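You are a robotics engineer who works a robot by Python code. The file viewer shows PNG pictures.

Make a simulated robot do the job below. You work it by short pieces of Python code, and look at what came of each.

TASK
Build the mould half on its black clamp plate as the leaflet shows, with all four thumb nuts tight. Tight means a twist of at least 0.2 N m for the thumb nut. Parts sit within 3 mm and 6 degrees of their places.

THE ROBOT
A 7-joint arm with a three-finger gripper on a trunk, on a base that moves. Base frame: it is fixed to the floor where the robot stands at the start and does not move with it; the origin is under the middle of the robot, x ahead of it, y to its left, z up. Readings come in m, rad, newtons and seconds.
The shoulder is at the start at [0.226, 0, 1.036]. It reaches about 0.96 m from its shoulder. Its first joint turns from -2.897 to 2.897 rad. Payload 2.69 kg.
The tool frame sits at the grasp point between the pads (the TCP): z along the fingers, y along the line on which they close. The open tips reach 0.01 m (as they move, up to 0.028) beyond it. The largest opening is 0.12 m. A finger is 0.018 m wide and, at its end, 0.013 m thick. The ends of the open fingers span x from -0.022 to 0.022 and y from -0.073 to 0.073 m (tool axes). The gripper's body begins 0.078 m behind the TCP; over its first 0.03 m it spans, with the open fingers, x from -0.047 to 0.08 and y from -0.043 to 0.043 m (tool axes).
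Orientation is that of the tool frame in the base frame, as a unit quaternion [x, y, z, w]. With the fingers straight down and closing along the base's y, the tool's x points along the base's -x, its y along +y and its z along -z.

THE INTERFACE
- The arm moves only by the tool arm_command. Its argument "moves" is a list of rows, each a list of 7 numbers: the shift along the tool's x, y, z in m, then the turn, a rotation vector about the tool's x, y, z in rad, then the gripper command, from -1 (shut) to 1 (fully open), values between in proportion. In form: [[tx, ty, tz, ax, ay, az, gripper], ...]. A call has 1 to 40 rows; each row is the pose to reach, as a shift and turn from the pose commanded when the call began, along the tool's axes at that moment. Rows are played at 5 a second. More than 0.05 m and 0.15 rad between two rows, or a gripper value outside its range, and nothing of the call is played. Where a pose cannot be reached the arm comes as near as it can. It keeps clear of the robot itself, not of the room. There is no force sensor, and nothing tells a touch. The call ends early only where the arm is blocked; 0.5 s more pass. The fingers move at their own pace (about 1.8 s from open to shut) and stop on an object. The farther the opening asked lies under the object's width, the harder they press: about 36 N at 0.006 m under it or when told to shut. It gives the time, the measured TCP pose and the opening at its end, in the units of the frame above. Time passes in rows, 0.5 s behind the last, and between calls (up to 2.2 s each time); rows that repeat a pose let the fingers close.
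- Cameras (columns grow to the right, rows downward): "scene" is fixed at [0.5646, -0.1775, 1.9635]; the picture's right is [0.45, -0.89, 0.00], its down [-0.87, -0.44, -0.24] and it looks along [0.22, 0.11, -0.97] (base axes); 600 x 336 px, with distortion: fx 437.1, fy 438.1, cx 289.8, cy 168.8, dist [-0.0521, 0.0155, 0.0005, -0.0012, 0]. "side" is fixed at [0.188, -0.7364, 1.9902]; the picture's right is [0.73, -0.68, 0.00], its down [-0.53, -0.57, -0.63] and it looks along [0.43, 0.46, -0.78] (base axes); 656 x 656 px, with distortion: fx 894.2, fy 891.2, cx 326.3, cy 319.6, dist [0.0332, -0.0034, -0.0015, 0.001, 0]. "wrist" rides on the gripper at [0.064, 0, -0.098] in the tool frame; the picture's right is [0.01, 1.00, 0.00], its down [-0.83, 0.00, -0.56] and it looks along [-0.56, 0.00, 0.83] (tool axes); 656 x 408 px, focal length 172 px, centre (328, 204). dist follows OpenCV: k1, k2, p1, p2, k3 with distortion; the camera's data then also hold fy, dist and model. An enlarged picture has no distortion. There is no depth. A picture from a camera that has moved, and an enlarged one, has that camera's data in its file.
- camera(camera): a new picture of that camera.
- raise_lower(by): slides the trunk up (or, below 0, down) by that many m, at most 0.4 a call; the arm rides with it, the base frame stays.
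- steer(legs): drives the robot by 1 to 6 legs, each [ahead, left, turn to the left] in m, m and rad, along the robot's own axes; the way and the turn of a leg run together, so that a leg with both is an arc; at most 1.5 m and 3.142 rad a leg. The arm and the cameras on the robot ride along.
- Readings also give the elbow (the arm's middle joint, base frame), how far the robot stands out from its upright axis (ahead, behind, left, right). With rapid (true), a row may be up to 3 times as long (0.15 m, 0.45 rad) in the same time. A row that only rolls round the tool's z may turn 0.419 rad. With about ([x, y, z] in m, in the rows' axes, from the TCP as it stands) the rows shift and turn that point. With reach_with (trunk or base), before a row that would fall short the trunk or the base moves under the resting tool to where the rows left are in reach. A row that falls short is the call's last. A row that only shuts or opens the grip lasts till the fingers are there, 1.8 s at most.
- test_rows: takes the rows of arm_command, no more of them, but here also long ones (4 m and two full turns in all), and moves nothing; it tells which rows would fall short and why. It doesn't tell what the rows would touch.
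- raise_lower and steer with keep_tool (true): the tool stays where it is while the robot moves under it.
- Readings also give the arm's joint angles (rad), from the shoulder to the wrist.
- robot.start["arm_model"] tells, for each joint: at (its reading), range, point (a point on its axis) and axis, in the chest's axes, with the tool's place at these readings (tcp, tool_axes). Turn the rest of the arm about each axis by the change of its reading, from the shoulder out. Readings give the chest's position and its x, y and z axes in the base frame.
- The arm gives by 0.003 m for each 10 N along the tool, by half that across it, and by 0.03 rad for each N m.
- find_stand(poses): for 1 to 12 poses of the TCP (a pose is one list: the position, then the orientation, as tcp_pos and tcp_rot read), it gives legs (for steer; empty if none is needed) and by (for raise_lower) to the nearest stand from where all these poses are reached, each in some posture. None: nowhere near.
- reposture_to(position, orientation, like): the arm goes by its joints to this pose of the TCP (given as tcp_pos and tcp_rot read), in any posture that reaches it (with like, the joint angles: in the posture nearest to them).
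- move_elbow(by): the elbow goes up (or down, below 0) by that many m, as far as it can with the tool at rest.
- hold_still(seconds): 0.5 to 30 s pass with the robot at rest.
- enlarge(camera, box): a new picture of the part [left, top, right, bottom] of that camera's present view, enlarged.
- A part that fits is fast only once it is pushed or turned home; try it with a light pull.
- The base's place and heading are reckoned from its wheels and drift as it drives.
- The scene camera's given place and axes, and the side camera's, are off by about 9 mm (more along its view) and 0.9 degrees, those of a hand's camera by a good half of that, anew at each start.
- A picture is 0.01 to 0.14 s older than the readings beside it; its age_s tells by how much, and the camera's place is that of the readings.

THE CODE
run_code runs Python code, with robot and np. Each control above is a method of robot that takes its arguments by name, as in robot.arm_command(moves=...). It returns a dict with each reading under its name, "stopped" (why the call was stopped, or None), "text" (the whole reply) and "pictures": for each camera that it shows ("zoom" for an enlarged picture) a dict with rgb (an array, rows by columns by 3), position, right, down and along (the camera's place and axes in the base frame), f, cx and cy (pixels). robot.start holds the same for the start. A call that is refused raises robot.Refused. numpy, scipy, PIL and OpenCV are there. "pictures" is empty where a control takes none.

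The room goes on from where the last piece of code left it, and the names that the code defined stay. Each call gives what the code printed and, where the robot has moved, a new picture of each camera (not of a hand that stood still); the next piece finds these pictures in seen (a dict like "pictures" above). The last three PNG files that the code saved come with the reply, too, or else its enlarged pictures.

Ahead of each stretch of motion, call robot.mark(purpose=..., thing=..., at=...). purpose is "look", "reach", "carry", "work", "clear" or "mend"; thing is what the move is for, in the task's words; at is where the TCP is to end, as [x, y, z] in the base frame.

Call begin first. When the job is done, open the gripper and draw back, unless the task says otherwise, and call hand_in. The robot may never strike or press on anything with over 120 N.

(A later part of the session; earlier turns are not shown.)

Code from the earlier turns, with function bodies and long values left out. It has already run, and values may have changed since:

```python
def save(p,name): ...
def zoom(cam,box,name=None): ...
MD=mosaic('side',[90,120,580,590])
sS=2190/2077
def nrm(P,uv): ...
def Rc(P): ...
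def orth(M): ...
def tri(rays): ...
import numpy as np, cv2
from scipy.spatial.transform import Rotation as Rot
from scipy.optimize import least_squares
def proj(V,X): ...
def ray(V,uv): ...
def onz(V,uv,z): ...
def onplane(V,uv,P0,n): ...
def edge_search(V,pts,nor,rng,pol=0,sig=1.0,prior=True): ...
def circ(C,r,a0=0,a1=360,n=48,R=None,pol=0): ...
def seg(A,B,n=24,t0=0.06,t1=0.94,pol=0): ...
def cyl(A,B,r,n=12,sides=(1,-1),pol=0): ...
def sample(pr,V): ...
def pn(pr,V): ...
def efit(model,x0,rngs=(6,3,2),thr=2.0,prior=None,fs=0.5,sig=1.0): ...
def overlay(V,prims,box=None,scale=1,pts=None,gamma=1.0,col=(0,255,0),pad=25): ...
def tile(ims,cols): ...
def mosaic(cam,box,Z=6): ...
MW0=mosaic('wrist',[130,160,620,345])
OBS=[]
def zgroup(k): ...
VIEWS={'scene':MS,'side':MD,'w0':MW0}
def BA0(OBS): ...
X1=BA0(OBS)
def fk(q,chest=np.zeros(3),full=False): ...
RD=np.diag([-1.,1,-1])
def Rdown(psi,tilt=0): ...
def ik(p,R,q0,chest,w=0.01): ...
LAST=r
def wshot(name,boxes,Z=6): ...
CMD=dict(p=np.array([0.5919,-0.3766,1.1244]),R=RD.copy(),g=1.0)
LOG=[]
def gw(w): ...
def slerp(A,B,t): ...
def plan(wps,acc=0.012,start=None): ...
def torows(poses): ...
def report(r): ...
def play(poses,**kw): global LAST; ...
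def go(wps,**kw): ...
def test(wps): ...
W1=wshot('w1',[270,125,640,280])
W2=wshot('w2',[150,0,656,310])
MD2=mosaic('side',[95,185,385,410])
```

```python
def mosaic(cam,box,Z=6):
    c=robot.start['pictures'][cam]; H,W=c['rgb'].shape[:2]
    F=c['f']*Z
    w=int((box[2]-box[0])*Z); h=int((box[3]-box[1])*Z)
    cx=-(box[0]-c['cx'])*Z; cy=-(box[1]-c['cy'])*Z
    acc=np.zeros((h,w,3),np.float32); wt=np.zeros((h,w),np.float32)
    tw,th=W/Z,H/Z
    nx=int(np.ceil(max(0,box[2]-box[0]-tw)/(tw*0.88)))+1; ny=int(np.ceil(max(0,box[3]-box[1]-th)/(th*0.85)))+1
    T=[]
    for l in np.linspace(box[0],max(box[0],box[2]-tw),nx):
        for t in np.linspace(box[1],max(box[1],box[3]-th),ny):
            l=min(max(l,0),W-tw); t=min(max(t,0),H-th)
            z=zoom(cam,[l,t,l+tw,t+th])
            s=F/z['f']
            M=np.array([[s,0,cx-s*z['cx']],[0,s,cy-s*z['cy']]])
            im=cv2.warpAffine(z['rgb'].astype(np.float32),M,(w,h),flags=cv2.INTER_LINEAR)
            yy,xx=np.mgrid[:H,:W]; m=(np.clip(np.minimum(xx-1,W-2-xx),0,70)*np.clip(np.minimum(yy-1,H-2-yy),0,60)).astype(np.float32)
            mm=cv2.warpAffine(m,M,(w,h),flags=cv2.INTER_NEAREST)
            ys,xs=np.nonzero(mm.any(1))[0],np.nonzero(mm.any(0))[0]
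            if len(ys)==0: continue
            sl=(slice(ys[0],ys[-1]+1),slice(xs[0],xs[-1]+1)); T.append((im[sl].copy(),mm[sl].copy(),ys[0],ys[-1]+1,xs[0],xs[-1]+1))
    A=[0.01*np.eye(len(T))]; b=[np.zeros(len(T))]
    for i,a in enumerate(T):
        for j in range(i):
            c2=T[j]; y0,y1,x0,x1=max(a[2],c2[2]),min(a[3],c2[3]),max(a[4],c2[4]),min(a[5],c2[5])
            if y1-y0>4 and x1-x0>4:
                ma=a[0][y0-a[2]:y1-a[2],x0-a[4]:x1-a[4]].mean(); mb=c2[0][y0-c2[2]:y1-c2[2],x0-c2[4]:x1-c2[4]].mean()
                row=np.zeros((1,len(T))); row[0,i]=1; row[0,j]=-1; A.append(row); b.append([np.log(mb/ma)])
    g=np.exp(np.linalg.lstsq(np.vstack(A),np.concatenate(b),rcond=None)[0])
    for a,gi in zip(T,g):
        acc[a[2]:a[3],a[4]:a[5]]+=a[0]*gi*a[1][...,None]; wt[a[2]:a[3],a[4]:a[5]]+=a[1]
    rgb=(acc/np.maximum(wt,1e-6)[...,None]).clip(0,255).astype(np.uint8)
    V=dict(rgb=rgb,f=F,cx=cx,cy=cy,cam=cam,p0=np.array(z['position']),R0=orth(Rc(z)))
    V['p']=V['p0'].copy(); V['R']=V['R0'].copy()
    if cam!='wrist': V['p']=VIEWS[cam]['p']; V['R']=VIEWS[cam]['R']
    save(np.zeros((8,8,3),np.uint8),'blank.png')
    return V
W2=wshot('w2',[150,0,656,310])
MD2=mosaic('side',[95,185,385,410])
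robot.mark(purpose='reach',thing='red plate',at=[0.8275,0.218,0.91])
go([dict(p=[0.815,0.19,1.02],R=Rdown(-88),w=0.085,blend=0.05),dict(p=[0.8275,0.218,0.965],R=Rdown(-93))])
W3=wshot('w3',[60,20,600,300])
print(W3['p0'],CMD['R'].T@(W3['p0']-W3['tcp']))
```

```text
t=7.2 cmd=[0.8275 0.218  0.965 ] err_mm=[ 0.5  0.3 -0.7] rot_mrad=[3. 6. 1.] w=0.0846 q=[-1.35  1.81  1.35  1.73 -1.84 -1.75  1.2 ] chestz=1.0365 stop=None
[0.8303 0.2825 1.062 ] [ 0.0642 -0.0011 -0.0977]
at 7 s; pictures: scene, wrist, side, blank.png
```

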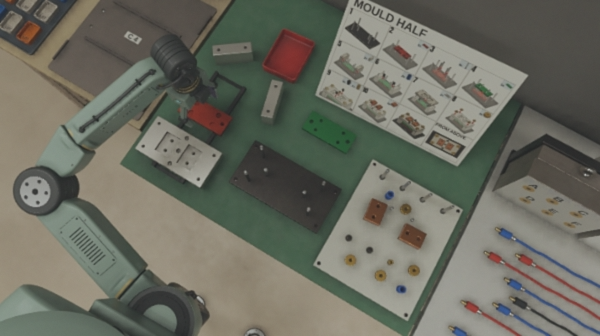

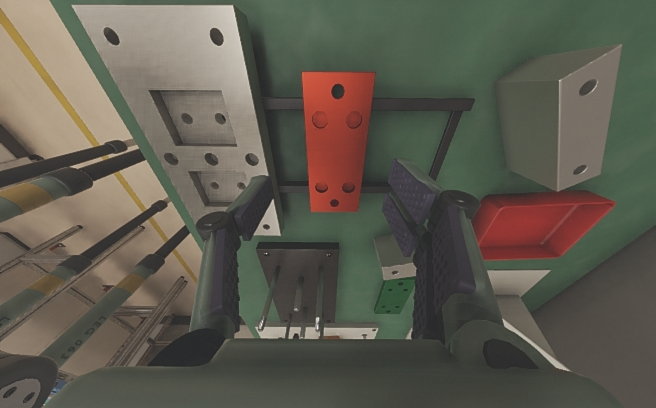

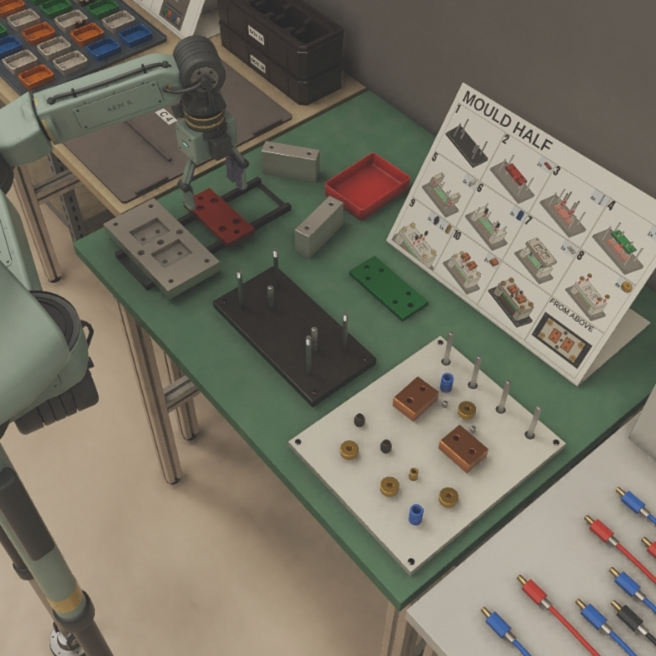

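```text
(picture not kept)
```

```python
for V in (W1,W2,W3):
    R=Rot.from_quat(V['quat']).as_matrix(); print(R.T@(V['p0']-V['tcp']),Rot.from_matrix(R.T@V['R0']).as_rotvec())
MS=mosaic('scene',[115,20,480,330]); MD=mosaic('side',[90,100,580,590])
VIEWS['scene']=MS; VIEWS['side']=MD
W3=wshot('w3',[60,0,640,345])
def nat(uv): return np.array([(uv[0]-328)/172.1,(uv[1]-204)/172.1])
OBS=[o for o in OBS if o[0] in('scene','side')]
for k,uv in dict(red_c4=(303,72),red_c1=(376,73),red_c2=(359,212),red_c3=(311,212),red_gL=(338,92),red_gR=(334,203),red_LN=(320,120),red_LF=(353,120),red_RN=(321,187),red_RF=(348,187),cav_LN=(111,37),cav_LF=(216,37),spA_h1=(588,87),spA_h2=(579,170)).items(): OBS.append(['w3',k,nat(uv),0.7/172])
for k,uv in dict(st_LN=(708,267),gp_L=(599,472),st_LF=(841,537),gp_R=(306,702),st_RN=(139,747),st_RF=(309,885),grn_gR=(515,901),grn_RN=(534,865),grn_RF=(565,897),cl_RN=(63,635),cl_RF=(289,824)).items(): OBS.append(['w2',k,nrm(W2,np.array(uv)/0.7+[600,150]),2/W2['f']])
for k,uv in dict(ts_RN=(52,49),ts_LN=(420,71),ts_RF=(74,360),ts_LF=(322,372),nut3=(197,138),nut2=(316,138),nut4=(104,198),nut1=(204,327),inB_h2=(137,283),inB_h1=(175,283),inA_h2=(288,282),inA_h1=(285,310)).items(): OBS.append(['w1',k,nrm(W1,np.array(uv)*2.+.5),2/W1['f']])
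VIEWS.pop('w0',None)
R_=Rot.from_quat(W1['quat']).as_matrix()
MP0=np.mean([Rot.from_quat(V['quat']).as_matrix().T@(V['p0']-V['tcp']) for V in (W1,W2,W3)],0)
MR0=orth(np.mean([Rot.from_quat(V['quat']).as_matrix().T@V['R0'] for V in (W1,W2,W3)],0))
print(MP0,MR0)
MOUNT=dict(p=MP0.copy(),R=MR0.copy())
def tcp_of(V):
    R=V['R0']@MR0.T; return V['p0']-R@MP0,R
def BA(OBS,X0,sp=0.0005,sr=0.002,verbose=True):
    names=sorted({o[1] for o in OBS}); gs=sorted({zgroup(k) for k in names}); vs=sorted({o[0] for o in OBS})
    x0=np.concatenate([np.zeros(6*len(vs)+6),np.array([X0[k][:2] for k in names]).ravel(),[np.mean([X0[k][2] for k in names if zgroup(k)==g]) for g in gs]])
    vi=np.array([vs.index(o[0]) for o in OBS]); ni=np.array([names.index(o[1]) for o in OBS]); gi=np.array([gs.index(zgroup(k)) for k in names])
    uv=np.array([o[2] for o in OBS]); sg=np.array([o[3] for o in OBS]); nv=6*len(vs)+6
    isw=np.array([VIEWS[v]['cam']=='wrist' for v in vs])
    B=[tcp_of(VIEWS[v]) if w else (VIEWS[v]['p0'],VIEWS[v]['R0']) for v,w in zip(vs,isw)]; Bp=np.array([b[0] for b in B]); BR=np.array([b[1] for b in B])
    pr=np.array([[sp]*3+[sr]*3 if w else [.006,.006,.01,.012,.012,.012] for w in isw]+[[.003,.003,.004,.007,.007,.007]])
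    def unp(x):
        c=x[:nv].reshape(-1,6); xy=x[nv:nv+2*len(names)].reshape(-1,2); z=x[-len(gs):]
        dR=Rot.from_rotvec(c[:,3:]).as_matrix(); mp=MP0+c[-1,:3]; mR=MR0@dR[-1]
        Rs=BR@dR[:-1]; ps=Bp+np.einsum('nij,nj->ni',BR,c[:-1,:3])
        ps=np.where(isw[:,None],ps+Rs@mp,ps); Rs=np.where(isw[:,None,None],Rs@mR,Rs)
        return c,Rs,ps,np.c_[xy,z[gi]],z,mp,mR
    def res(x):
        c,Rs,ps,X,z,_,_=unp(x)
        q=np.einsum('ni,nij->nj',X[ni]-ps[vi],Rs[vi]); r=((q[:,:2]/q[:,2:]-uv)/sg[:,None]).ravel()
        r=np.sign(r)*np.sqrt(2*np.log1p(r*r/2)+0.02*r*r)
        return np.r_[r,(c/pr).ravel()]
    r=least_squares(res,x0,x_scale='jac',method='lm')
    c,Rs,ps,X,z,mp,mR=unp(r.x); MOUNT.update(p=mp,R=mR)
    for i,v in enumerate(vs): VIEWS[v]['R']=Rs[i]; VIEWS[v]['p']=ps[i]
    q=np.einsum('ni,nij->nj',X[ni]-ps[vi],Rs[vi]); rr=(q[:,:2]/q[:,2:]-uv)/sg[:,None]
    sd=np.sqrt(np.diag(np.linalg.pinv(r.jac.T@r.jac)))
    if verbose:
        print('rms',np.sqrt((rr**2).mean()).round(2),'med',np.median(np.abs(rr)).round(2),[(OBS[i][0],OBS[i][1],rr[i].round(1).tolist()) for i in np.argsort(-np.abs(rr).max(1))[:6]])
        for v,cc in zip(vs+['mount'],c): print(v,(cc*1000).round(1),end=' | ')
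        print('\nmount sd',(sd[nv-6:nv]*1000).round(1),'z sd',(sd[-len(gs):].min()*1000).round(1)); print({g:float(a) for g,a in zip(gs,z.round(4))})
    return dict(zip(names,X))
X2=BA(OBS,X1)
```

```text
[ 0.066   0.0003 -0.097 ] [-0.4635 -0.4623  1.5155]
[ 0.0651 -0.0004 -0.0973] [-0.4626 -0.4584  1.5166]
[ 0.0645 -0.0015 -0.0975] [-0.4645 -0.4632  1.5183]
[ 0.0652 -0.0005 -0.0973] [[ 0.0042 -0.8306 -0.5569]
 [ 1.      0.0034  0.0025]
 [-0.0002 -0.5569  0.8306]]
rms 0.44 med 0.24 [('scene', 'inB_c3', [-2.8, 0.1]), ('side', 'grn_c2', [-0.4, -2.2]), ('w3', 'red_c2', [-1.8, 0.8]), ('w2', 'cl_RF', [-1.5, -0.9]), ('w3', 'red_LF', [1.5, -0.2]), ('w3', 'red_c4', [-1.5, 0.5])]
scene [ 1.7 -0.5 -3.   3.4 -9.5 -8.4] | side [  0.5   0.3 -10.    3.3   4.7  -6.8] | w1 [-0.1  0.2 -0.1 -0.6 -0.7 -0.4] | w2 [-0.1 -0.3 -0.1  1.2  1.   1.1] | w3 [ 0.1  0.1  0.2 -0.3 -0.7 -0.5] | mount [-3.5 -0.6  1.7 -6.1 -4.4 -0. ] | 
mount sd [1.5 1.5 3.4 2.5 2.6 3.1] z sd 3.5
{'bush': 0.8937, 'c4a': 0.871, 'c4b': 0.8724, 'cav': 0.9004, 'cl': 0.8788, 'gp': 0.934, 'grn': 0.8737, 'ins': 0.9002, 'ld': 0.8979, 'nut': 0.8928, 'peg': 0.8863, 'pin': 0.95, 'red': 0.8921, 'sp': 0.9199, 'spr': 0.9074, 'st': 0.9708, 'tab': 0.8651, 'tr': 0.8776, 'ts': 0.8787}
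at 7 s; pictures: blank.png
```

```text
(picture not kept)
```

```python
for k,uv in dict(cav_RF=(562,771),cav_RN=(473,906),cav_ldF=(406,672),cav_ctr=(358,744),cav_ldN=(309,816)).items(): X2[k]=onz(MS,np.array(uv)*sS,X2['cav_LF'][2])
for k,uv in dict(pk_LF=(321,686),pk_LN=(284,741),pk_RF=(445,759),pk_RN=(408,815)).items(): X2[k]=onz(MS,np.array(uv)*sS,X2['cav_LF'][2]-0.009)
_zg=zgroup
def zgroup(k): return 'pk' if k.startswith('pk_') else _zg(k)
RAD={}
for k in X2:
    for pre,r in [('red_g',.0058),('red_L',.0073),('red_R',.0073),('grn_g',.0058),('grn_L',.005),('grn_R',.005),('spA_h',.0048),('spB_h',.0048),('cav_L',.0048),('cav_R',.0048),('cav_ld',.0066),('cav_ctr',.0066),('pk_',.005),('inA_h',.005),('inB_h',.005),('nut',.0045),('ph',.0073),('pin',.0027),('st_',.0032),('gp_',.0033)]:
        if k.startswith(pre): RAD[k]=r
def fitc(V,X,r,rng=8,rs=0.0004,thr=1.5):
    x,I=efit(lambda x:[(V,circ([x[0],x[1],X[2]],x[2],n=60))],[X[0],X[1],r],rngs=(rng,max(2,rng/2),2,2),prior=[.003,.003,rs/3],thr=thr)
    return x,I
def visible(V,X,m=25):
    u=proj(V,X); H,W=V['rgb'].shape[:2]
    return ((X-V['p'])@V['R'][:,2]>0.02) and m<u[0]<W-m and m<u[1]<H-m
def autofeat(v,X,names,rng=8,minl=0.6):
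    V=VIEWS[v]; out=[]; ims=[]
    for k in names:
        if not visible(V,X[k]): continue
        x,I=fitc(V,X[k],RAD[k],rng)
        if I['inl']<minl or abs(x[2]-RAD[k])>0.0007: continue
        C=np.array([x[0],x[1],X[k][2]]); uv=proj(V,C)
        out.append([v,k,nrm(V,uv),0.5/V['f'],x[2],I['inl'],I['rms']])
        pr=[circ(C,x[2],n=24)]; a=pn(pr[0],V)[0]; s=max(np.ptp(a,axis=0))*0.75
        im=overlay(V,pr,box=[uv[0]-s,uv[1]-s,uv[0]+s,uv[1]+s],scale=40/s,gamma=0.7)[:78,:78].copy(); cv2.putText(im,k,(1,9),0,0.33,(255,255,0)); ims.append(im)
    return out,ims
AO=[];IM=[]
for v in ('scene','side','w1','w2','w3'):
    o,ims=autofeat(v,X2,list(RAD),rng=5 if v in('scene','side') else 9); AO+=o; IM+=ims+[np.zeros((78,78,3),np.uint8)]*((-len(ims))%16); print(v,len(o))
save(tile(IM,16),'a.png')
import collections
d=collections.defaultdict(list)
for o in AO: d[(o[1][:5],RAD[o[1]])].append(o[4])
print({k:(round(np.median(v)*1000,2),len(v)) for k,v in d.items()})
```

```text
scene 47
side 49
w1 30
w2 20
w3 30
{('cav_L', 0.0048): (np.float64(4.5), 7), ('gp_L', 0.0033): (np.float64(3.23), 3), ('gp_R', 0.0033): (np.float64(3.28), 4), ('grn_L', 0.005): (np.float64(4.6), 7), ('grn_R', 0.005): (np.float64(4.59), 10), ('grn_g', 0.0058): (np.float64(5.38), 8), ('inA_h', 0.005): (np.float64(4.54), 8), ('inB_h', 0.005): (np.float64(4.55), 8), ('nut1', 0.0045): (np.float64(4.22), 4), ('nut2', 0.0045): (np.float64(4.49), 3), ('nut3', 0.0045): (np.float64(4.47), 3), ('nut4', 0.0045): (np.float64(4.4), 3), ('ph1', 0.0073): (np.float64(7.62), 5), ('ph2', 0.0073): (np.float64(7.62), 4), ('ph3', 0.0073): (np.float64(7.64), 4), ('ph4', 0.0073): (np.float64(7.63), 4), ('pin1', 0.0027): (np.float64(3.09), 3), ('pin2', 0.0027): (np.float64(2.57), 2), ('pin3', 0.0027): (np.float64(2.61), 2), ('pin4',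 0.0027): (np.float64(2.5), 2), ('red_L', 0.0073): (np.float64(7.18), 7), ('red_R', 0.0073): (np.float64(7.23), 8), ('red_g', 0.0058): (np.float64(5.41), 7), ('spA_h', 0.0048): (np.float64(4.49), 7), ('spB_h', 0.0048): (np.float64(4.5), 7), ('st_LF', 0.0032): (np.float64(3.71), 3), ('st_LN', 0.0032): (np.float64(3.42), 4), ('st_RF', 0.0032): (np.float64(3.01), 2), ('st_RN', 0.0032): (np.float64(2.99), 2), ('cav_R', 0.0048): (np.float64(4.49), 7), ('cav_l', 0.0066): (np.float64(6.3), 8), ('cav_c', 0.0066): (np.float64(6.3), 4), ('pk_LF', 0.005): (np.float64(4.69), 4), ('pk_LN', 0.005): (np.float64(4.69), 4), ('pk_RF', 0.005): (np.float64(4.68), 4), ('pk_RN', 0.005): (np.float64(4.68), 4)}
at 7 s; pictures: a.png
```

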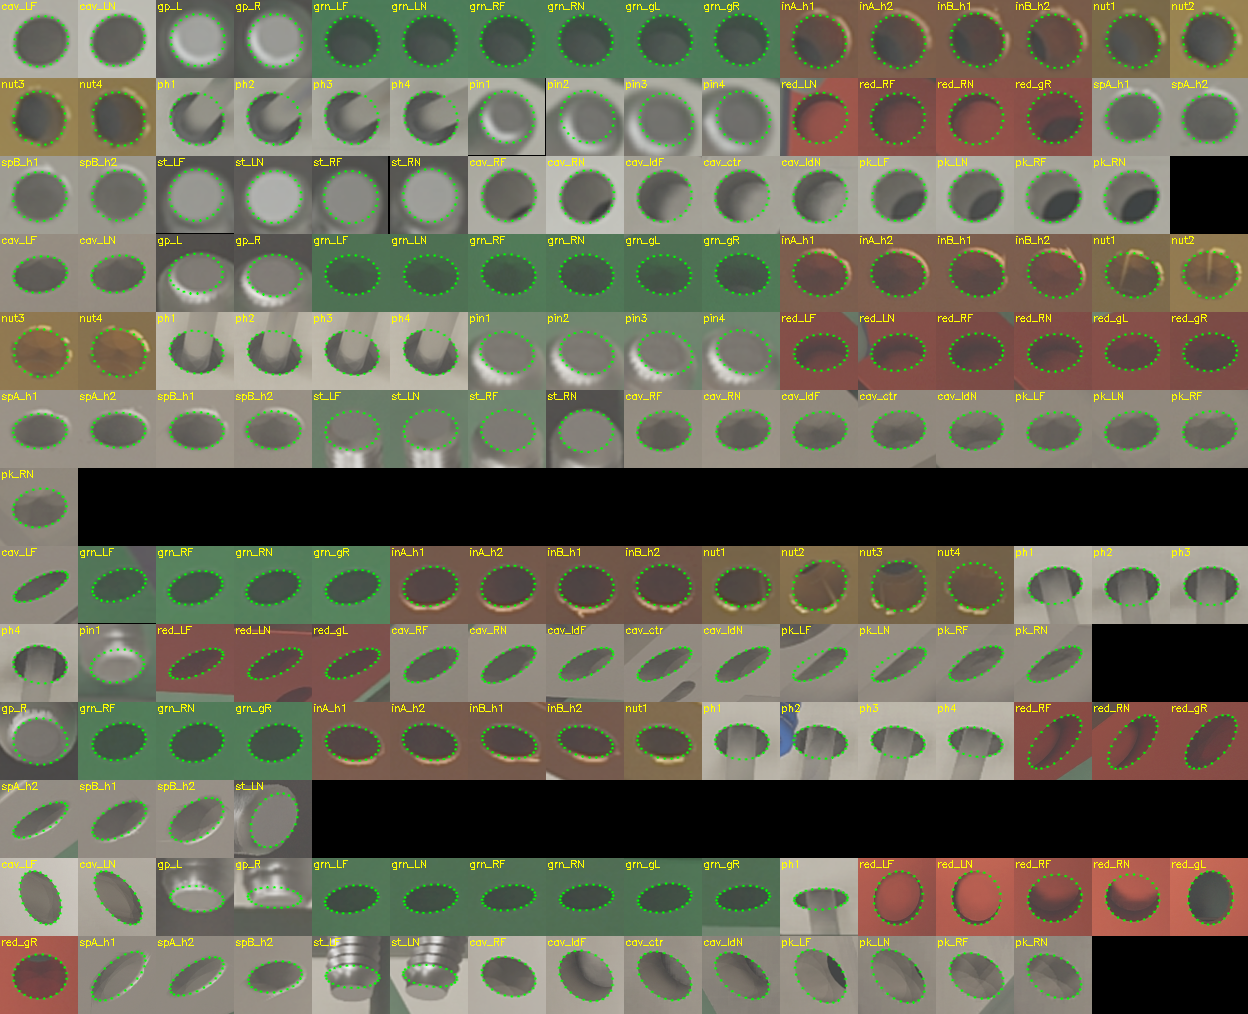

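```python
for k in RAD:
    v=[o[4] for o in AO if o[1]==k]
    if v and not k.startswith(('pin','st_','gp_')): RAD[k]=float(np.median(v))
HOLES=[k for k in RAD if not k.startswith(('pin','st_','gp_'))]
def tcp_of(V):
    Ra=V['R0']@MR0.T; pa=V['p0']-Ra@MP0
    Rb=Rot.from_quat(V['quat']).as_matrix(); pb=V['tcp']
    return (pa+pb)/2,orth(Ra+Rb)
X=dict(X2)
for it in range(2):
    OB=[o[:4] for o in AO if o[1] in HOLES and not (o[0]=='w1' and o[1].startswith('pk_'))]
    X.update(BA(OB,X,sp=0.0004,sr=0.0015))
    AO=[]
    for v in ('scene','side','w1','w2','w3'): AO+=autofeat(v,X,HOLES,rng=4,minl=0.65)[0]
print(MOUNT['p'])
for k in HOLES: print(k,X[k],round(RAD[k]*1000,2),end='; ')
```

```text
rms 0.25 med 0.12 [('scene', 'spB_h2', [0.3, -1.1]), ('scene', 'ph1', [-1.0, 1.0]), ('side', 'spA_h2', [-0.9, -0.6]), ('scene', 'spA_h1', [0.2, -0.8]), ('scene', 'ph2', [-0.7, 0.5]), ('scene', 'inB_h2', [0.6, -0.1])]
scene [  3.7   0.8  -3.7   5.2 -10.8  -8.5] | side [  1.7  -0.9 -10.8   2.8   4.5  -6.5] | w1 [ 0.   0.1  0.1  0.1 -1.  -0.2] | w2 [-0.2 -0.1 -0.   0.6  1.   0.3] | w3 [ 0.1 -0.  -0.  -0.5 -0.2  0. ] | mount [-3.3  0.   2.1 -7.7 -5.3  0.3] | 
mount sd [1.2 1.2 3.4 1.  1.6 2.2] z sd 3.5
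{'cav': 0.8999, 'grn': 0.8739, 'ins': 0.9007, 'nut': 0.8926, 'pk': 0.8899, 'red': 0.8919, 'sp': 0.9197, 'tr': 0.8779}
rms 0.25 med 0.12 [('scene', 'spB_h2', [0.3, -1.1]), ('scene', 'ph1', [-1.0, 1.0]), ('side', 'spA_h2', [-0.9, -0.7]), ('scene', 'spA_h1', [0.2, -0.8]), ('scene', 'ph2', [-0.7, 0.5]), ('scene', 'inB_h2', [0.6, -0.1])]
scene [  3.7   0.8  -3.7   5.2 -10.8  -8.5] | side [  1.7  -0.9 -10.8   2.7   4.5  -6.5] | w1 [ 0.   0.1  0.1  0.1 -1.  -0.2] | w2 [-0.2 -0.1 -0.1  0.6  1.   0.3] | w3 [ 0.1 -0.  -0.  -0.5 -0.2  0. ] | mount [-3.3  0.   2.1 -7.7 -5.4  0.3] | 
mount sd [1.2 1.2 3.4 1.  1.6 2.2] z sd 3.5
{'cav': 0.8999, 'grn': 0.8739, 'ins': 0.9007, 'nut': 0.8926, 'pk': 0.8899, 'red': 0.8919, 'sp': 0.9197, 'tr': 0.8779}
[ 0.0619 -0.0005 -0.0951]
cav_LF [0.7549 0.3117 0.8999] 4.49; cav_LN [0.6832 0.3157 0.8999] 4.5; grn_LF [ 0.9641 -0.0571  0.8739] 4.59; grn_LN [ 0.9342 -0.0552  0.8739] 4.6; grn_RF [ 0.9597 -0.1248  0.8739] 4.58; grn_RN [ 0.9298 -0.1229  0.8739] 4.59; grn_gL [ 0.9505 -0.0352  0.8739] 5.41; grn_gR [ 0.9434 -0.1447  0.8739] 5.38; inA_h1 [ 0.8196 -0.2849  0.9007] 4.52; inA_h2 [ 0.7897 -0.2864  0.9007] 4.55; inB_h1 [ 0.7919 -0.3765  0.9007] 4.54; inB_h2 [ 0.7914 -0.4064  0.9007] 4.55; nut1 [ 0.8468 -0.3503  0.8926] 4.22; nut2 [ 0.6709 -0.2815  0.8926] 4.49; nut3 [ 0.6713 -0.362   0.8926] 4.47; nut4 [ 0.7191 -0.4288  0.8926] 4.4; ph1 [ 0.8972 -0.2648  0.8779] 7.62; ph2 [ 0.894  -0.3226  0.8779] 7.62; ph3 [ 0.8908 -0.3804  0.8779] 7.64; ph4 [ 0.8876 -0.4382  0.8779] 7.63; red_LF [0.8507 0.2546 0.8919] 7.19; red_LN [0.8209 0.2562 0.8919] 7.17; red_RF [0.847  0.1868 0.8919] 7.2; red_RN [0.8171 0.1885 0.8919] 7.23; red_gL [0.8369 0.2763 0.8919] 5.41; red_gR [0.8309 0.1667 0.8919] 5.41; spA_h1 [1.0022 0.2706 0.9197] 4.55; spA_h2 [1.0412 0.2104 0.9197] 4.48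; spB_h1 [0.9787 0.0848 0.9197] 4.48; spB_h2 [0.9086 0.0698 0.9197] 4.5; cav_RF [0.7455 0.1404 0.8999] 4.49; cav_RN [0.6737 0.1443 0.8999] 4.49; cav_ldF [0.7532 0.2259 0.8999] 6.29; cav_ctr [0.7143 0.228  0.8999] 6.3; cav_ldN [0.6754 0.2301 0.8999] 6.31; pk_LF [0.7311 0.2611 0.8899] 4.69; pk_LN [0.7012 0.2627 0.8899] 4.69; pk_RF [0.7274 0.1934 0.8899] 4.68; pk_RN [0.6975 0.195  0.8899] 4.68;
at 7 s; pictures: none, as the robot has not moved
```

```python
def Rz(a): return Rot.from_euler('z',a).as_matrix()
def L2W(x,loc): return Rz(x[2])@np.array([loc[0],loc[1],0])+[x[0],x[1],loc[2]]
def clamp_model(x,vs=('scene','side','w2','w3')):
    sx,sy,gy,rs,rg,hw,hl,zc=x[3:11]; out=[]
    for v in vs:
        V=VIEWS[v]
        for a in(1,-1):
            for b in (1,-1): out.append((V,cyl(L2W(x,[a*sx,b*sy,.89]),L2W(x,[a*sx,b*sy,.955]),rs,n=14)))
            out.append((V,cyl(L2W(x,[0,a*gy,.895]),L2W(x,[0,a*gy,.928]),rg,n=10)))
        c=[L2W(x,[a*hw,b*hl,zc]) for a,b in((1,1),(1,-1),(-1,-1),(-1,1))]
        for i in range(4):
            n=np.cross(c[(i+1)%4]-c[i],[0,0,-1]); 
            if (V['p']-c[i])@n<0: out.append((V,seg(c[i],c[(i+1)%4],n=30)))
    return out
m=np.mean([X2[k] for k in('st_LF','st_LN','st_RF','st_RN')],0); print(m,X2['gp_L'],X2['st_LF'])
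xc,I=efit(clamp_model,[m[0],m[1],-0.055,.036,.086,.055,.004,.005,.0635,.119,.8785],rngs=(8,4,2,2),thr=0.8)
print(xc,I['rms'],I['inl'],I['sd']*1000)
ims=[]
for v,s in (('side',0.5),('w2',0.45)):
    ims.append(overlay(VIEWS[v],[p for V,p in clamp_model(xc,(v,))]+[circ(L2W(xc,[a*xc[3],b*xc[4],.9712]),.003,n=8) for a in(1,-1) for b in(1,-1)],scale=s,gamma=0.6))
save(tile(ims,2),'a.png')
def vpose(V):
    R=V['R']@MOUNT['R'].T; return V['p']-R@MOUNT['p'],R
p3,R3=vpose(W3); print(p3,Rot.from_matrix(R3@CMD['R'].T).as_rotvec())
def padprims(p,R,w,tip,ln=0.047):
    out=[]
    for sy,x0,x1 in((-1,-.009,.009),(1,.004,.022),(1,-.022,-.004)):
        c=[p+R@np.array(q) for q in([x0,sy*w/2,tip-ln],[x0,sy*w/2,tip],[x1,sy*w/2,tip],[x1,sy*w/2,tip-ln])]
        out+=[seg(c[i],c[i+1],n=9,t0=0,t1=1) for i in range(3)]
        c=[p+R@np.array(q) for q in([x0,sy*(w/2+.013),tip],[x1,sy*(w/2+.013),tip])]; out.append(seg(*c,n=2,t0=0,t1=1))
    return out
pp=padprims(p3,R3,0.085,0.02)
save(tile([overlay(MD,pp,scale=1.4,gamma=.7,pad=40),overlay(W3,pp,scale=0.5,gamma=.7,pad=60)],2),'b.png')
```

```text
[ 0.7631 -0.0541  0.9708] [0.7657 0.0003 0.934 ] [0.8036 0.0294 0.9708]
Traceback (most recent call last):
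  File "code21", line 16, in <module>
    xc,I=efit(clamp_model,[m[0],m[1],-0.055,.036,.086,.055,.004,.005,.0635,.119,.8785],rngs=(8,4,2,2),thr=0.8)
         ~~~~^^^^^^^^^^^^^^^^^^^^^^^^^^^^^^^^^^^^^^^^^^^^^^^^^^^^^^^^^^^^^^^^^^^^^^^^^^^^^^^^^^^^^^^^^^^^^^^^^
ValueError: operands could not be broadcast together with shapes (30,2) (28,2)
at 7 s; pictures: none, as the robot has not moved
```

```python
xc0=np.array([m[0],m[1],-0.055,.036,.086,.055,.004,.005,.0635,.119,.8785])
def clamp_model(x,vs=('scene','side','w2','w3')):
    sx,sy,gy,rs,rg,hw,hl,zc=x[3:11]; out=[]
    for v in vs:
        V=VIEWS[v]
        for a in(1,-1):
            for b in (1,-1): out.append((V,cyl(L2W(x,[a*sx,b*sy,.89]),L2W(x,[a*sx,b*sy,.955]),rs,n=14)))
            out.append((V,cyl(L2W(x,[0,a*gy,.895]),L2W(x,[0,a*gy,.928]),rg,n=10)))
        sg=((1,1),(1,-1),(-1,-1),(-1,1))
        c=[L2W(x,[a*hw,b*hl,zc]) for a,b in sg]; c0=[L2W(xc0,[a*.0635,b*.119,.8785]) for a,b in sg]
        for i in range(4):
            n=np.cross(c0[(i+1)%4]-c0[i],[0,0,-1]); 
            if (V['p']-c0[i])@n<0: out.append((V,seg(c[i],c[(i+1)%4],n=30)))
    return out
xc,I=efit(clamp_model,xc0,rngs=(8,4,2,2),thr=0.8)
print(xc,I['rms'],I['inl'],I['sd']*1000)
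ims=[]
for v,s in (('side',0.5),('w2',0.45)):
    ims.append(overlay(VIEWS[v],[p for V,p in clamp_model(xc,(v,))]+[circ(L2W(xc,[a*xc[3],b*xc[4],.9712]),.003,n=8) for a in(1,-1) for b in(1,-1)],scale=s,gamma=0.6))
save(tile(ims,2),'a.png')
def vpose(V):
    R=V['R']@MOUNT['R'].T; return V['p']-R@MOUNT['p'],R
p3,R3=vpose(W3); print(p3,Rot.from_matrix(R3@CMD['R'].T).as_rotvec())
def padprims(p,R,w,tip,ln=0.047):
    out=[]
    for sy,x0,x1 in((-1,-.009,.009),(1,.004,.022),(1,-.022,-.004)):
        c=[p+R@np.array(q) for q in([x0,sy*w/2,tip-ln],[x0,sy*w/2,tip],[x1,sy*w/2,tip],[x1,sy*w/2,tip-ln])]
        out+=[seg(c[i],c[i+1],n=9,t0=0,t1=1) for i in range(3)]
        c=[p+R@np.array(q) for q in([x0,sy*(w/2+.013),tip],[x1,sy*(w/2+.013),tip])]; out.append(seg(*c,n=2,t0=0,t1=1))
    return out
pp=padprims(p3,R3,0.085,0.02)
save(tile([overlay(MD,pp,scale=1.4,gamma=.7,pad=40),overlay(W3,pp,scale=0.5,gamma=.7,pad=60)],2),'b.png')
```

```text
[ 0.7638 -0.0545 -0.0551  0.0359  0.0859  0.0549  0.0039  0.005   0.065   0.1196  0.8789] 0.35330071459173684 0.7125550660792952 [0.0127 0.0154 0.146  0.0129 0.0191 0.0238 0.0096 0.0155 0.0367 0.0647 0.0728]
[0.8274 0.218  0.9645] [0.0018 0.0052 0.0005]
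at 7 s; pictures: a.png, b.png
```

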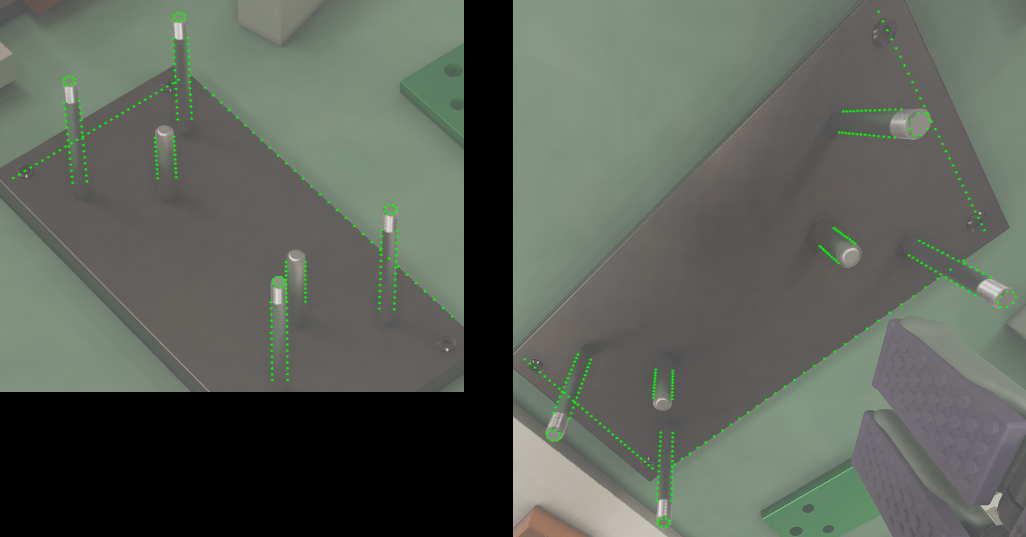

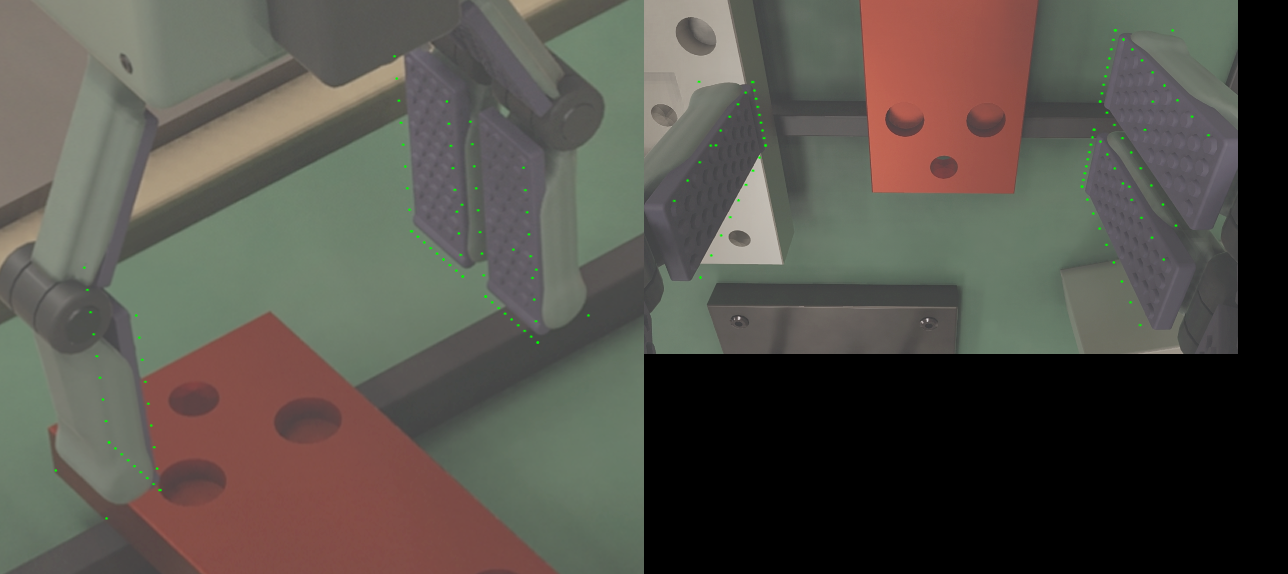

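```python
def toolview(V):
    T=dict(V); T['p']=MOUNT['p']; T['R']=MOUNT['R']; return T
def pad_edges(w,tip,dl,dx,dy,p=np.zeros(3),R=np.eye(3),which=(0,1,2),both=False):
    out=[]
    for i,(sy,x0,x1) in enumerate(((-1,-.009,.009),(1,.004,.022),(1,-.022,-.004))):
        if i not in which: continue
        y=sy*(w/2+dl)+dy; f=lambda a,b:p+R@np.array([a+dx,y,b])
        out+=[seg(f(x0,tip),f(x1,tip),n=12,t0=.15,t1=.85),seg(f(x0,tip-.003),f(x0,tip-.036),n=20)]
        if both: out+=[seg(f(x1,tip-.003),f(x1,tip-.036),n=20)]
    return out
TV=[toolview(V) for V in (W1,W2,W3)]
def pm(x):
    out=[]
    for T,w,t in zip(TV[1:],(0.1,0.0848),x[:2]): out+=[(T,p) for p in pad_edges(w,t,*x[2:5])]
    out+=[(MD,p) for p in pad_edges(0.0848,x[1],*x[2:5],p=p3,R=R3,which=(1,2))[0::2]]
    return out
xp,I=efit(pm,[0.015,0.019,0.001,0,0],rngs=(12,6,3,2),thr=1)
print(xp*1000,I['rms'],I['inl'],I['sd']*1000)
T=toolview(MW0); x,I=efit(lambda x:[(T,p) for p in pad_edges(0.12,x[0],*xp[2:5])],[0.008],rngs=(12,6,3,2),thr=1); print(x,I['inl'])
save(tile([overlay(MD,pad_edges(0.0848,xp[1],*xp[2:5],p=p3,R=R3),scale=1.2,gamma=.7,pad=40),overlay(TV[2],pad_edges(0.0848,xp[1],*xp[2:5]),scale=0.5,gamma=.7,pad=60)],2),'b.png')
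```

```text
[13.7059 18.3423  0.2073  1.4174  0.3731] 0.41593708023178017 0.6527777777777778 [0.1499 0.1655 0.0676 0.1003 0.0099]
[0.0057] 0.53125
at 7 s; pictures: b.png
```

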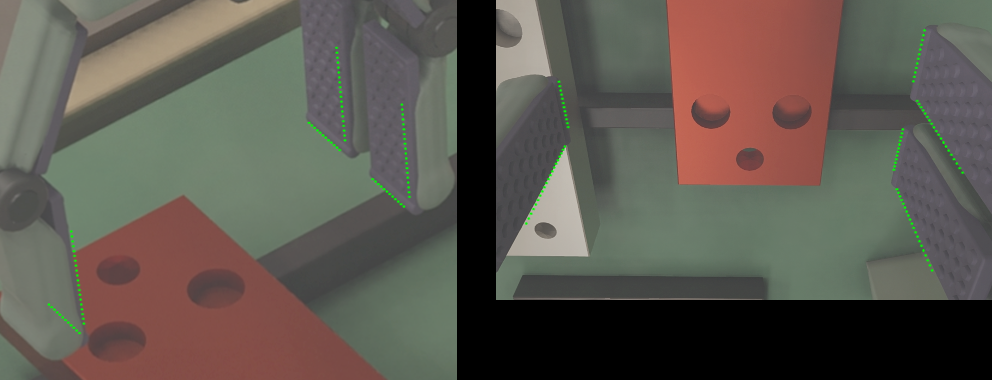

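```python
xc0[9]=0.125; x_=xc.copy(); x_[9]=0.125
xc,I=efit(clamp_model,x_,rngs=(8,4,2,2),thr=0.8); print(xc,I['rms'],I['inl'])
MYAW=np.degrees(xc[2])
def ML(a,b,z): return L2W(xc,[a,b,z])
def grip(w,n=1):
    return play([(CMD['p'],CMD['R'],gw(w))]*n)
def hold(ps,w,n=1):
    p,R,_=ps[-1]; return ps+[(p,R,gw(w))]*n
def cont(ps): 
    p,R,g=ps[-1]; return dict(p=p,R=R,g=g)
rc=(X['red_gL']+X['red_gR'])/2; d=X['red_gL']-X['red_gR']; ry=np.degrees(np.arctan2(-d[0],d[1])); print(rc,ry)
robot.mark(purpose='reach',thing='red plate',at=[rc[0],rc[1],0.907])
ps=plan([dict(p=[rc[0],rc[1],0.935],R=Rdown(ry-90),w=0.076,v=0.03,blend=0.015),dict(p=[rc[0],rc[1],0.907],v=0.015)])
play(hold(ps,0.048,2))
W4=wshot('w4',[200,0,480,300])
```

```text
[ 0.7638 -0.0545 -0.0549  0.0359  0.0859  0.0549  0.0039  0.005   0.0648  0.1297  0.8793] 0.3479000498031246 0.8337004405286343
[0.8339 0.2215 0.8919] -3.151246184188325
t=9.8 cmd=[0.8339 0.2215 0.907 ] err_mm=[-1.4 -0.4 -0.4] rot_mrad=[-7.  2.  3.] w=0.0578 q=[-1.36  1.74  1.44  1.76 -1.77 -1.67  1.2 ] chestz=1.0343 stop=None
at 10 s; pictures: scene, wrist, side, blank.png
```

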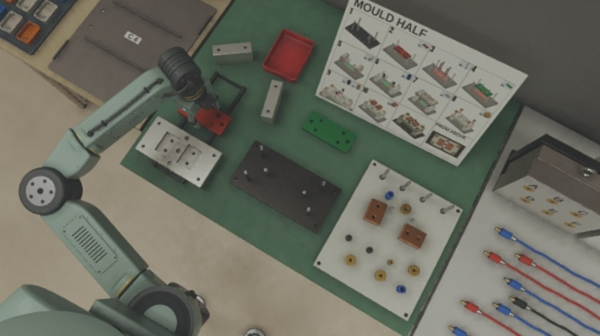

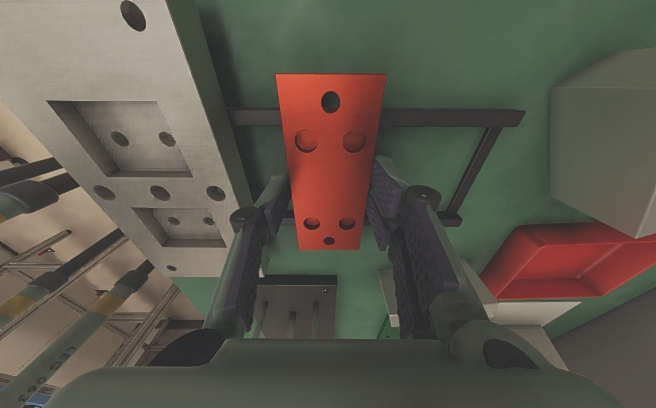

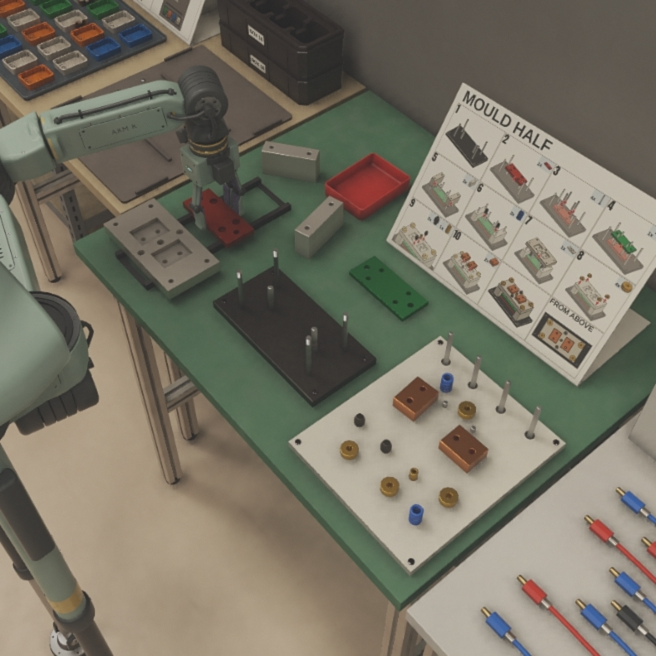

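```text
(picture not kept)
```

```python
robot.mark(purpose='carry',thing='red plate',at=[*ML(0,0,0.906)])
Rm90=Rdown(MYAW-90)
go([dict(p=[rc[0],rc[1],1.02],v=0.035,blend=0.05),dict(p=ML(0,0.0,1.02),R=Rm90,blend=0.025),dict(p=ML(0,0,0.967),v=0.02)])
W5=wshot('w5',[220,30,440,290])
SD=mosaic('side',[205,230,385,400])
save(cv2.resize(W5['rgb'],None,fx=.5,fy=.5,interpolation=cv2.INTER_AREA),'a.png'); save(cv2.resize(SD['rgb'],None,fx=.7,fy=.7,interpolation=cv2.INTER_AREA),'b.png')
```

```text
t=13.3 cmd=[ 0.7638 -0.0545  0.967 ] err_mm=[ 0.   0.1 -0.7] rot_mrad=[-6. -3.  4.] w=0.0578 q=[-1.    1.92  1.29  2.11 -2.02 -1.61  0.46] chestz=1.0378 stop=None
at 13 s; pictures: scene, wrist, side, blank.png, a.png, b.png
```

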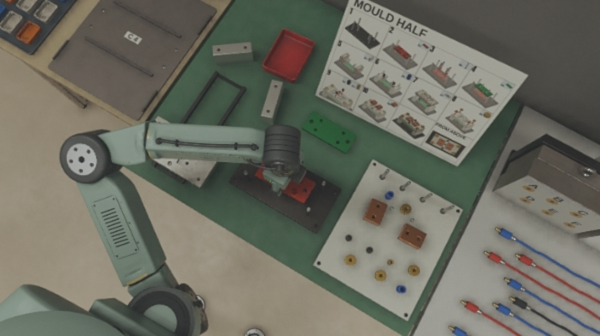

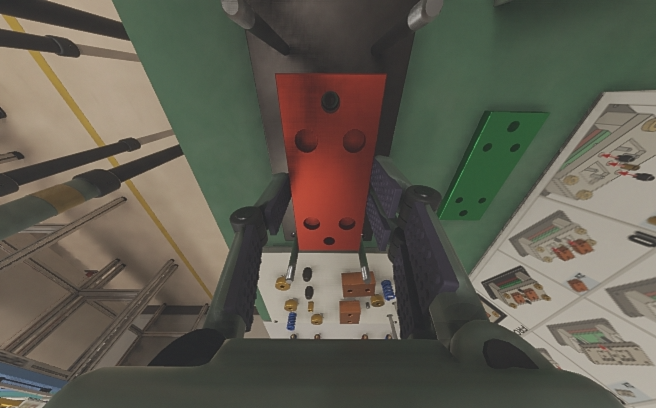

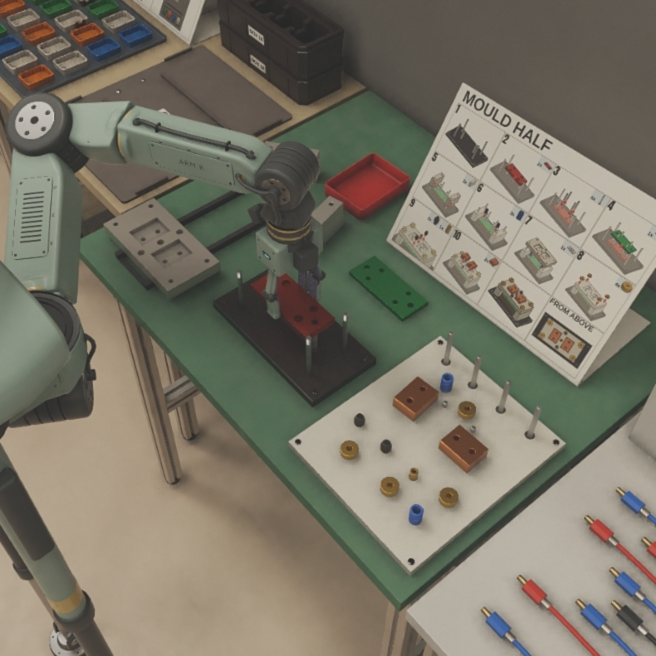

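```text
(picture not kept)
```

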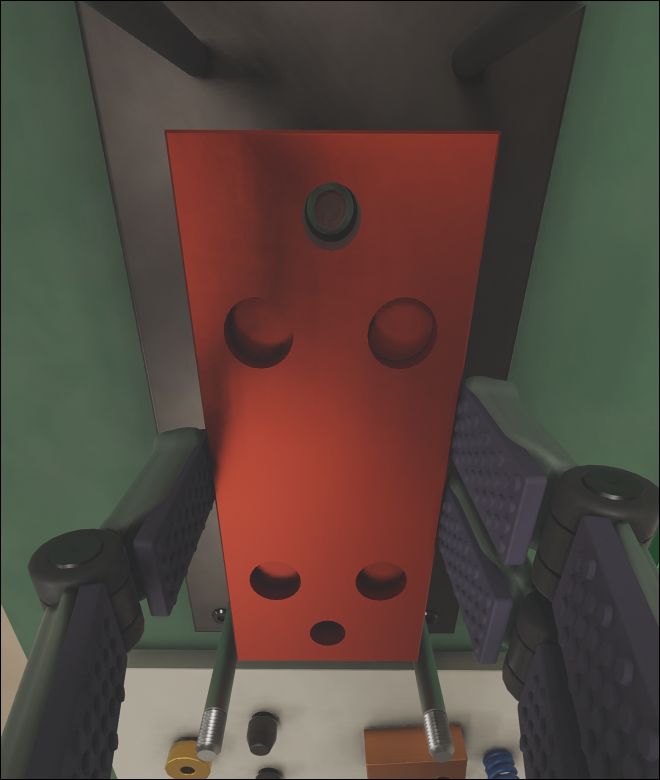

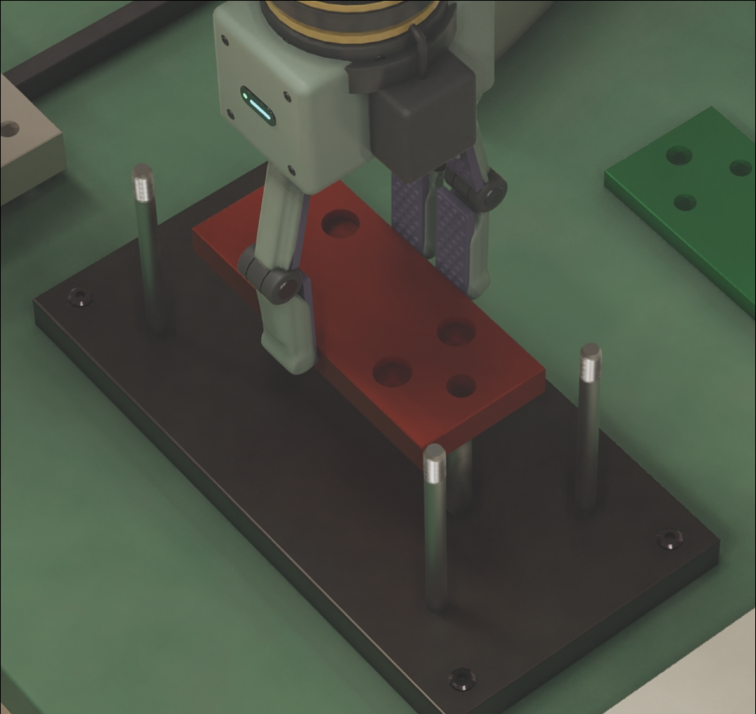

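```python
def setpose(V,p=None,R=None):
    if p is None: p,R=tcp_of(V)
    V['p']=p+R@MOUNT['p']; V['R']=R@MOUNT['R']
def moved(V,d):
    "view with the tool moved by d (base frame shift, rotvec about the TCP)"
    p,R=vpose(V); U=dict(V); setpose(U,p+d[:3],Rot.from_rotvec(d[3:6]).as_matrix()@R); return U
GONE=set(k for k in HOLES if k.startswith('red'))
def statics(V,zlo=0.89,posts=False,clamp=True,studs=True):
    out=[]
    for k in HOLES:
        if k not in GONE and visible(V,X[k]) and not k.startswith(('nut','pk_')): out.append(circ(X[k],RAD[k],n=24))
    if studs:
        for a in(1,-1):
            for b in (1,-1): out.append(cyl(ML(a*xc[3],b*xc[4],zlo),ML(a*xc[3],b*xc[4],.955),xc[6],n=16))
    if clamp:
        c=[ML(a*xc[8],b*xc[9],xc[10]) for a,b in((1,1),(1,-1),(-1,-1),(-1,1))]
        for i in range(4):
            if (V['p']-c[i])@np.cross(c[(i+1)%4]-c[i],[0,0,-1])<0: out.append(seg(c[i],c[(i+1)%4],n=40))
    return [p for p in out if ((sample(p,V)[0]-V['p'])@V['R'][:,2]).min()>0.02]
def locate(V,extra=(),rngs=(10,5,3,2),**kw):
    setpose(V); pr=statics(V,**kw)+list(extra)
    def mdl(d):
        U=moved(V,d); return [(U,p) for p in pr]
    d,I=efit(mdl,np.zeros(6),rngs=rngs,prior=[.0005]*3+[.002]*3,thr=1.0)
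    U=moved(V,d); V['p']=U['p']; V['R']=U['R']; p,R=vpose(V)
    print('locate: vs reading',(d*1000).round(1),'vs cmd',((p-V['cmd'][0])*1000).round(1),(Rot.from_matrix(R@V['cmd'][1].T).as_rotvec()*1000).round(1),'rms %.2f n %d inl %.2f'%(I['rms'],I['n'],I['inl']),'sd',(I['sd']*1000).round(2))
    return pr
def place(prims,p,R):
    out=[]
    for q in prims:
        if q[0]=='c': out.append(('c',p+R@q[1],*q[2:6],R if q[6] is None else R@q[6],q[7]))
        else: out.append((q[0],p+R@q[1],p+R@q[2],*q[3:]))
    return out
def fitpart(prims,views,p0,R0,rngs=(10,5,3,2),prior=[.003]*3+[.02]*3,thr=1.0):
    def mdl(d):
        p=p0+d[:3]; R=Rot.from_rotvec(d[3:]).as_matrix()@R0
        return [(V,q) for V in views for q in place(prims(V) if callable(prims) else prims,p,R)]
    d,I=efit(mdl,np.zeros(6),rngs=rngs,prior=prior,thr=thr)
    print('part: d',(d*1000).round(2),'rms %.2f n %d inl %.2f'%(I['rms'],I['n'],I['inl']),'sd',(I['sd']*1000).round(2))
    return p0+d[:3],Rot.from_rotvec(d[3:]).as_matrix()@R0
RM=Rz(xc[2])
def inmould(p,R): return (RM.T@(p-ML(0,0,0))*1000).round(2),(Rot.from_matrix(RM.T@R).as_rotvec()*1000).round(1)
EX,EY,GY=0.01495,0.03393,0.0549
RED=[circ([0,b*GY,0],.0054,n=36) for b in(1,-1)]+[circ([a*EX,b*EY,0],.0072,n=36) for a in(1,-1) for b in(1,-1)]
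W5=wshot('w5',[210,0,560,335])
pr=locate(W5)
p5,R5=vpose(W5)
pp,RR=fitpart(RED,[W5,SD],p5+[0,0,0.8919-0.9066],RM); print(inmould(pp,RR))
print('wrist only',inmould(*fitpart(RED,[W5],pp,RR)))
save(overlay(W5,pr+place(RED,pp,RR),box=[0,0,2100,2010],scale=0.45,gamma=.7),'a.png')
```

```text
locate: vs reading [ 0.7 -0.1  0.5  2.7  0.2  1.1] vs cmd [-0.  -0.2 -0.7] [-2.  -1.8  5.4] rms 0.36 n 410 inl 0.66 sd [0.02 0.01 0.03 0.1  0.15 0.05]
part: d [ 0.35 -0.46 -1.44  1.41 -1.82  3.4 ] rms 0.49 n 322 inl 0.75 sd [0.01 0.01 0.03 0.61 1.29 0.24]
(array([  0.37,  -0.6 , 950.17]), array([ 1.5, -1.7,  3.4]))
part: d [-0.02  0.15  0.33  3.81  0.16  0.01] rms 0.32 n 213 inl 0.99 sd [0.01 0.01 0.04 0.61 1.21 0.2 ]
wrist only (array([  0.34,  -0.45, 950.5 ]), array([ 5.3, -1.4,  3.4]))
at 13 s; pictures: blank.png, a.png
```

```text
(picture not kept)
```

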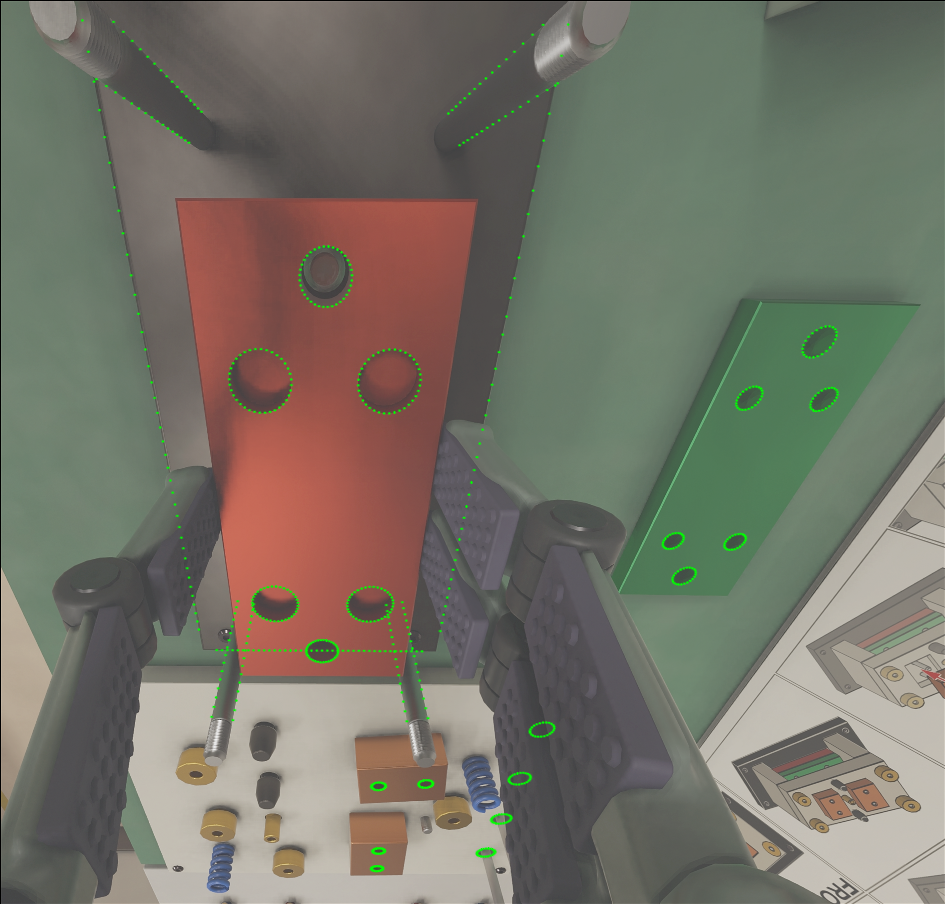

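```python
def correct(pp,RR,tp,tR,tilt=0.0):
    """command (p,R) that takes the part from (pp,RR) to (tp,tR); tilt = share of the tilt to correct"""
    rv=Rot.from_matrix(tR@RR.T).as_rotvec(); rv[:2]*=tilt; D=Rot.from_rotvec(rv).as_matrix()
    return tp+D@(CMD['p']-pp),D@CMD['R']
pp=ML(0.00035,-0.0005,0.9503)
cp,cR=correct(pp,RR,ML(0,0,0.9503),RM)
go([dict(p=cp+[0,0,-0.002],R=cR,v=0.004,blend=0.001),dict(p=cp+[0,0,-0.016],v=0.005)])
if abs(LAST['tcp_pos'][2]-CMD['p'][2])<0.0022:
    go([dict(p=cp+[0,0,-0.052],v=0.015,blend=0),dict(p=[cp[0],cp[1],0.9068],v=0.005)])
SD=mosaic('side',[205,230,385,400])
pp,RR=fitpart(RED,[SD],ML(0,0,0.891),RM,prior=[.0003,.0003,.003,.003,.003,.003]); print(inmould(pp,RR))
save(overlay(SD,place(RED,pp,RR),box=[150,200,900,900],gamma=.7),'a.png')
```

```text
t=14.3 cmd=[ 0.7635 -0.054   0.951 ] err_mm=[-0.6 -0.1  0.2] rot_mrad=[-4. -1.  5.] w=0.0578 q=[-1.    1.9   1.32  2.13 -1.98 -1.59  0.45] chestz=1.0378 stop=None
t=15.5 cmd=[ 0.7635 -0.054   0.9068] err_mm=[-1.3 -0.3  2.6] rot_mrad=[-4. -1.  0.] w=0.0578 q=[-1.    1.86  1.41  2.17 -1.9  -1.53  0.44] chestz=1.0375 stop=None
part: d [-0.74  0.04  3.58  1.   -0.13 -3.21] rms 0.31 n 131 inl 0.61 sd [0.25 0.3  0.48 1.1  1.98 0.62]
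(array([ -0.74,   0.  , 894.58]), array([ 1. , -0.1, -3.2]))
at 16 s; pictures: scene, wrist, side, blank.png, a.png
```

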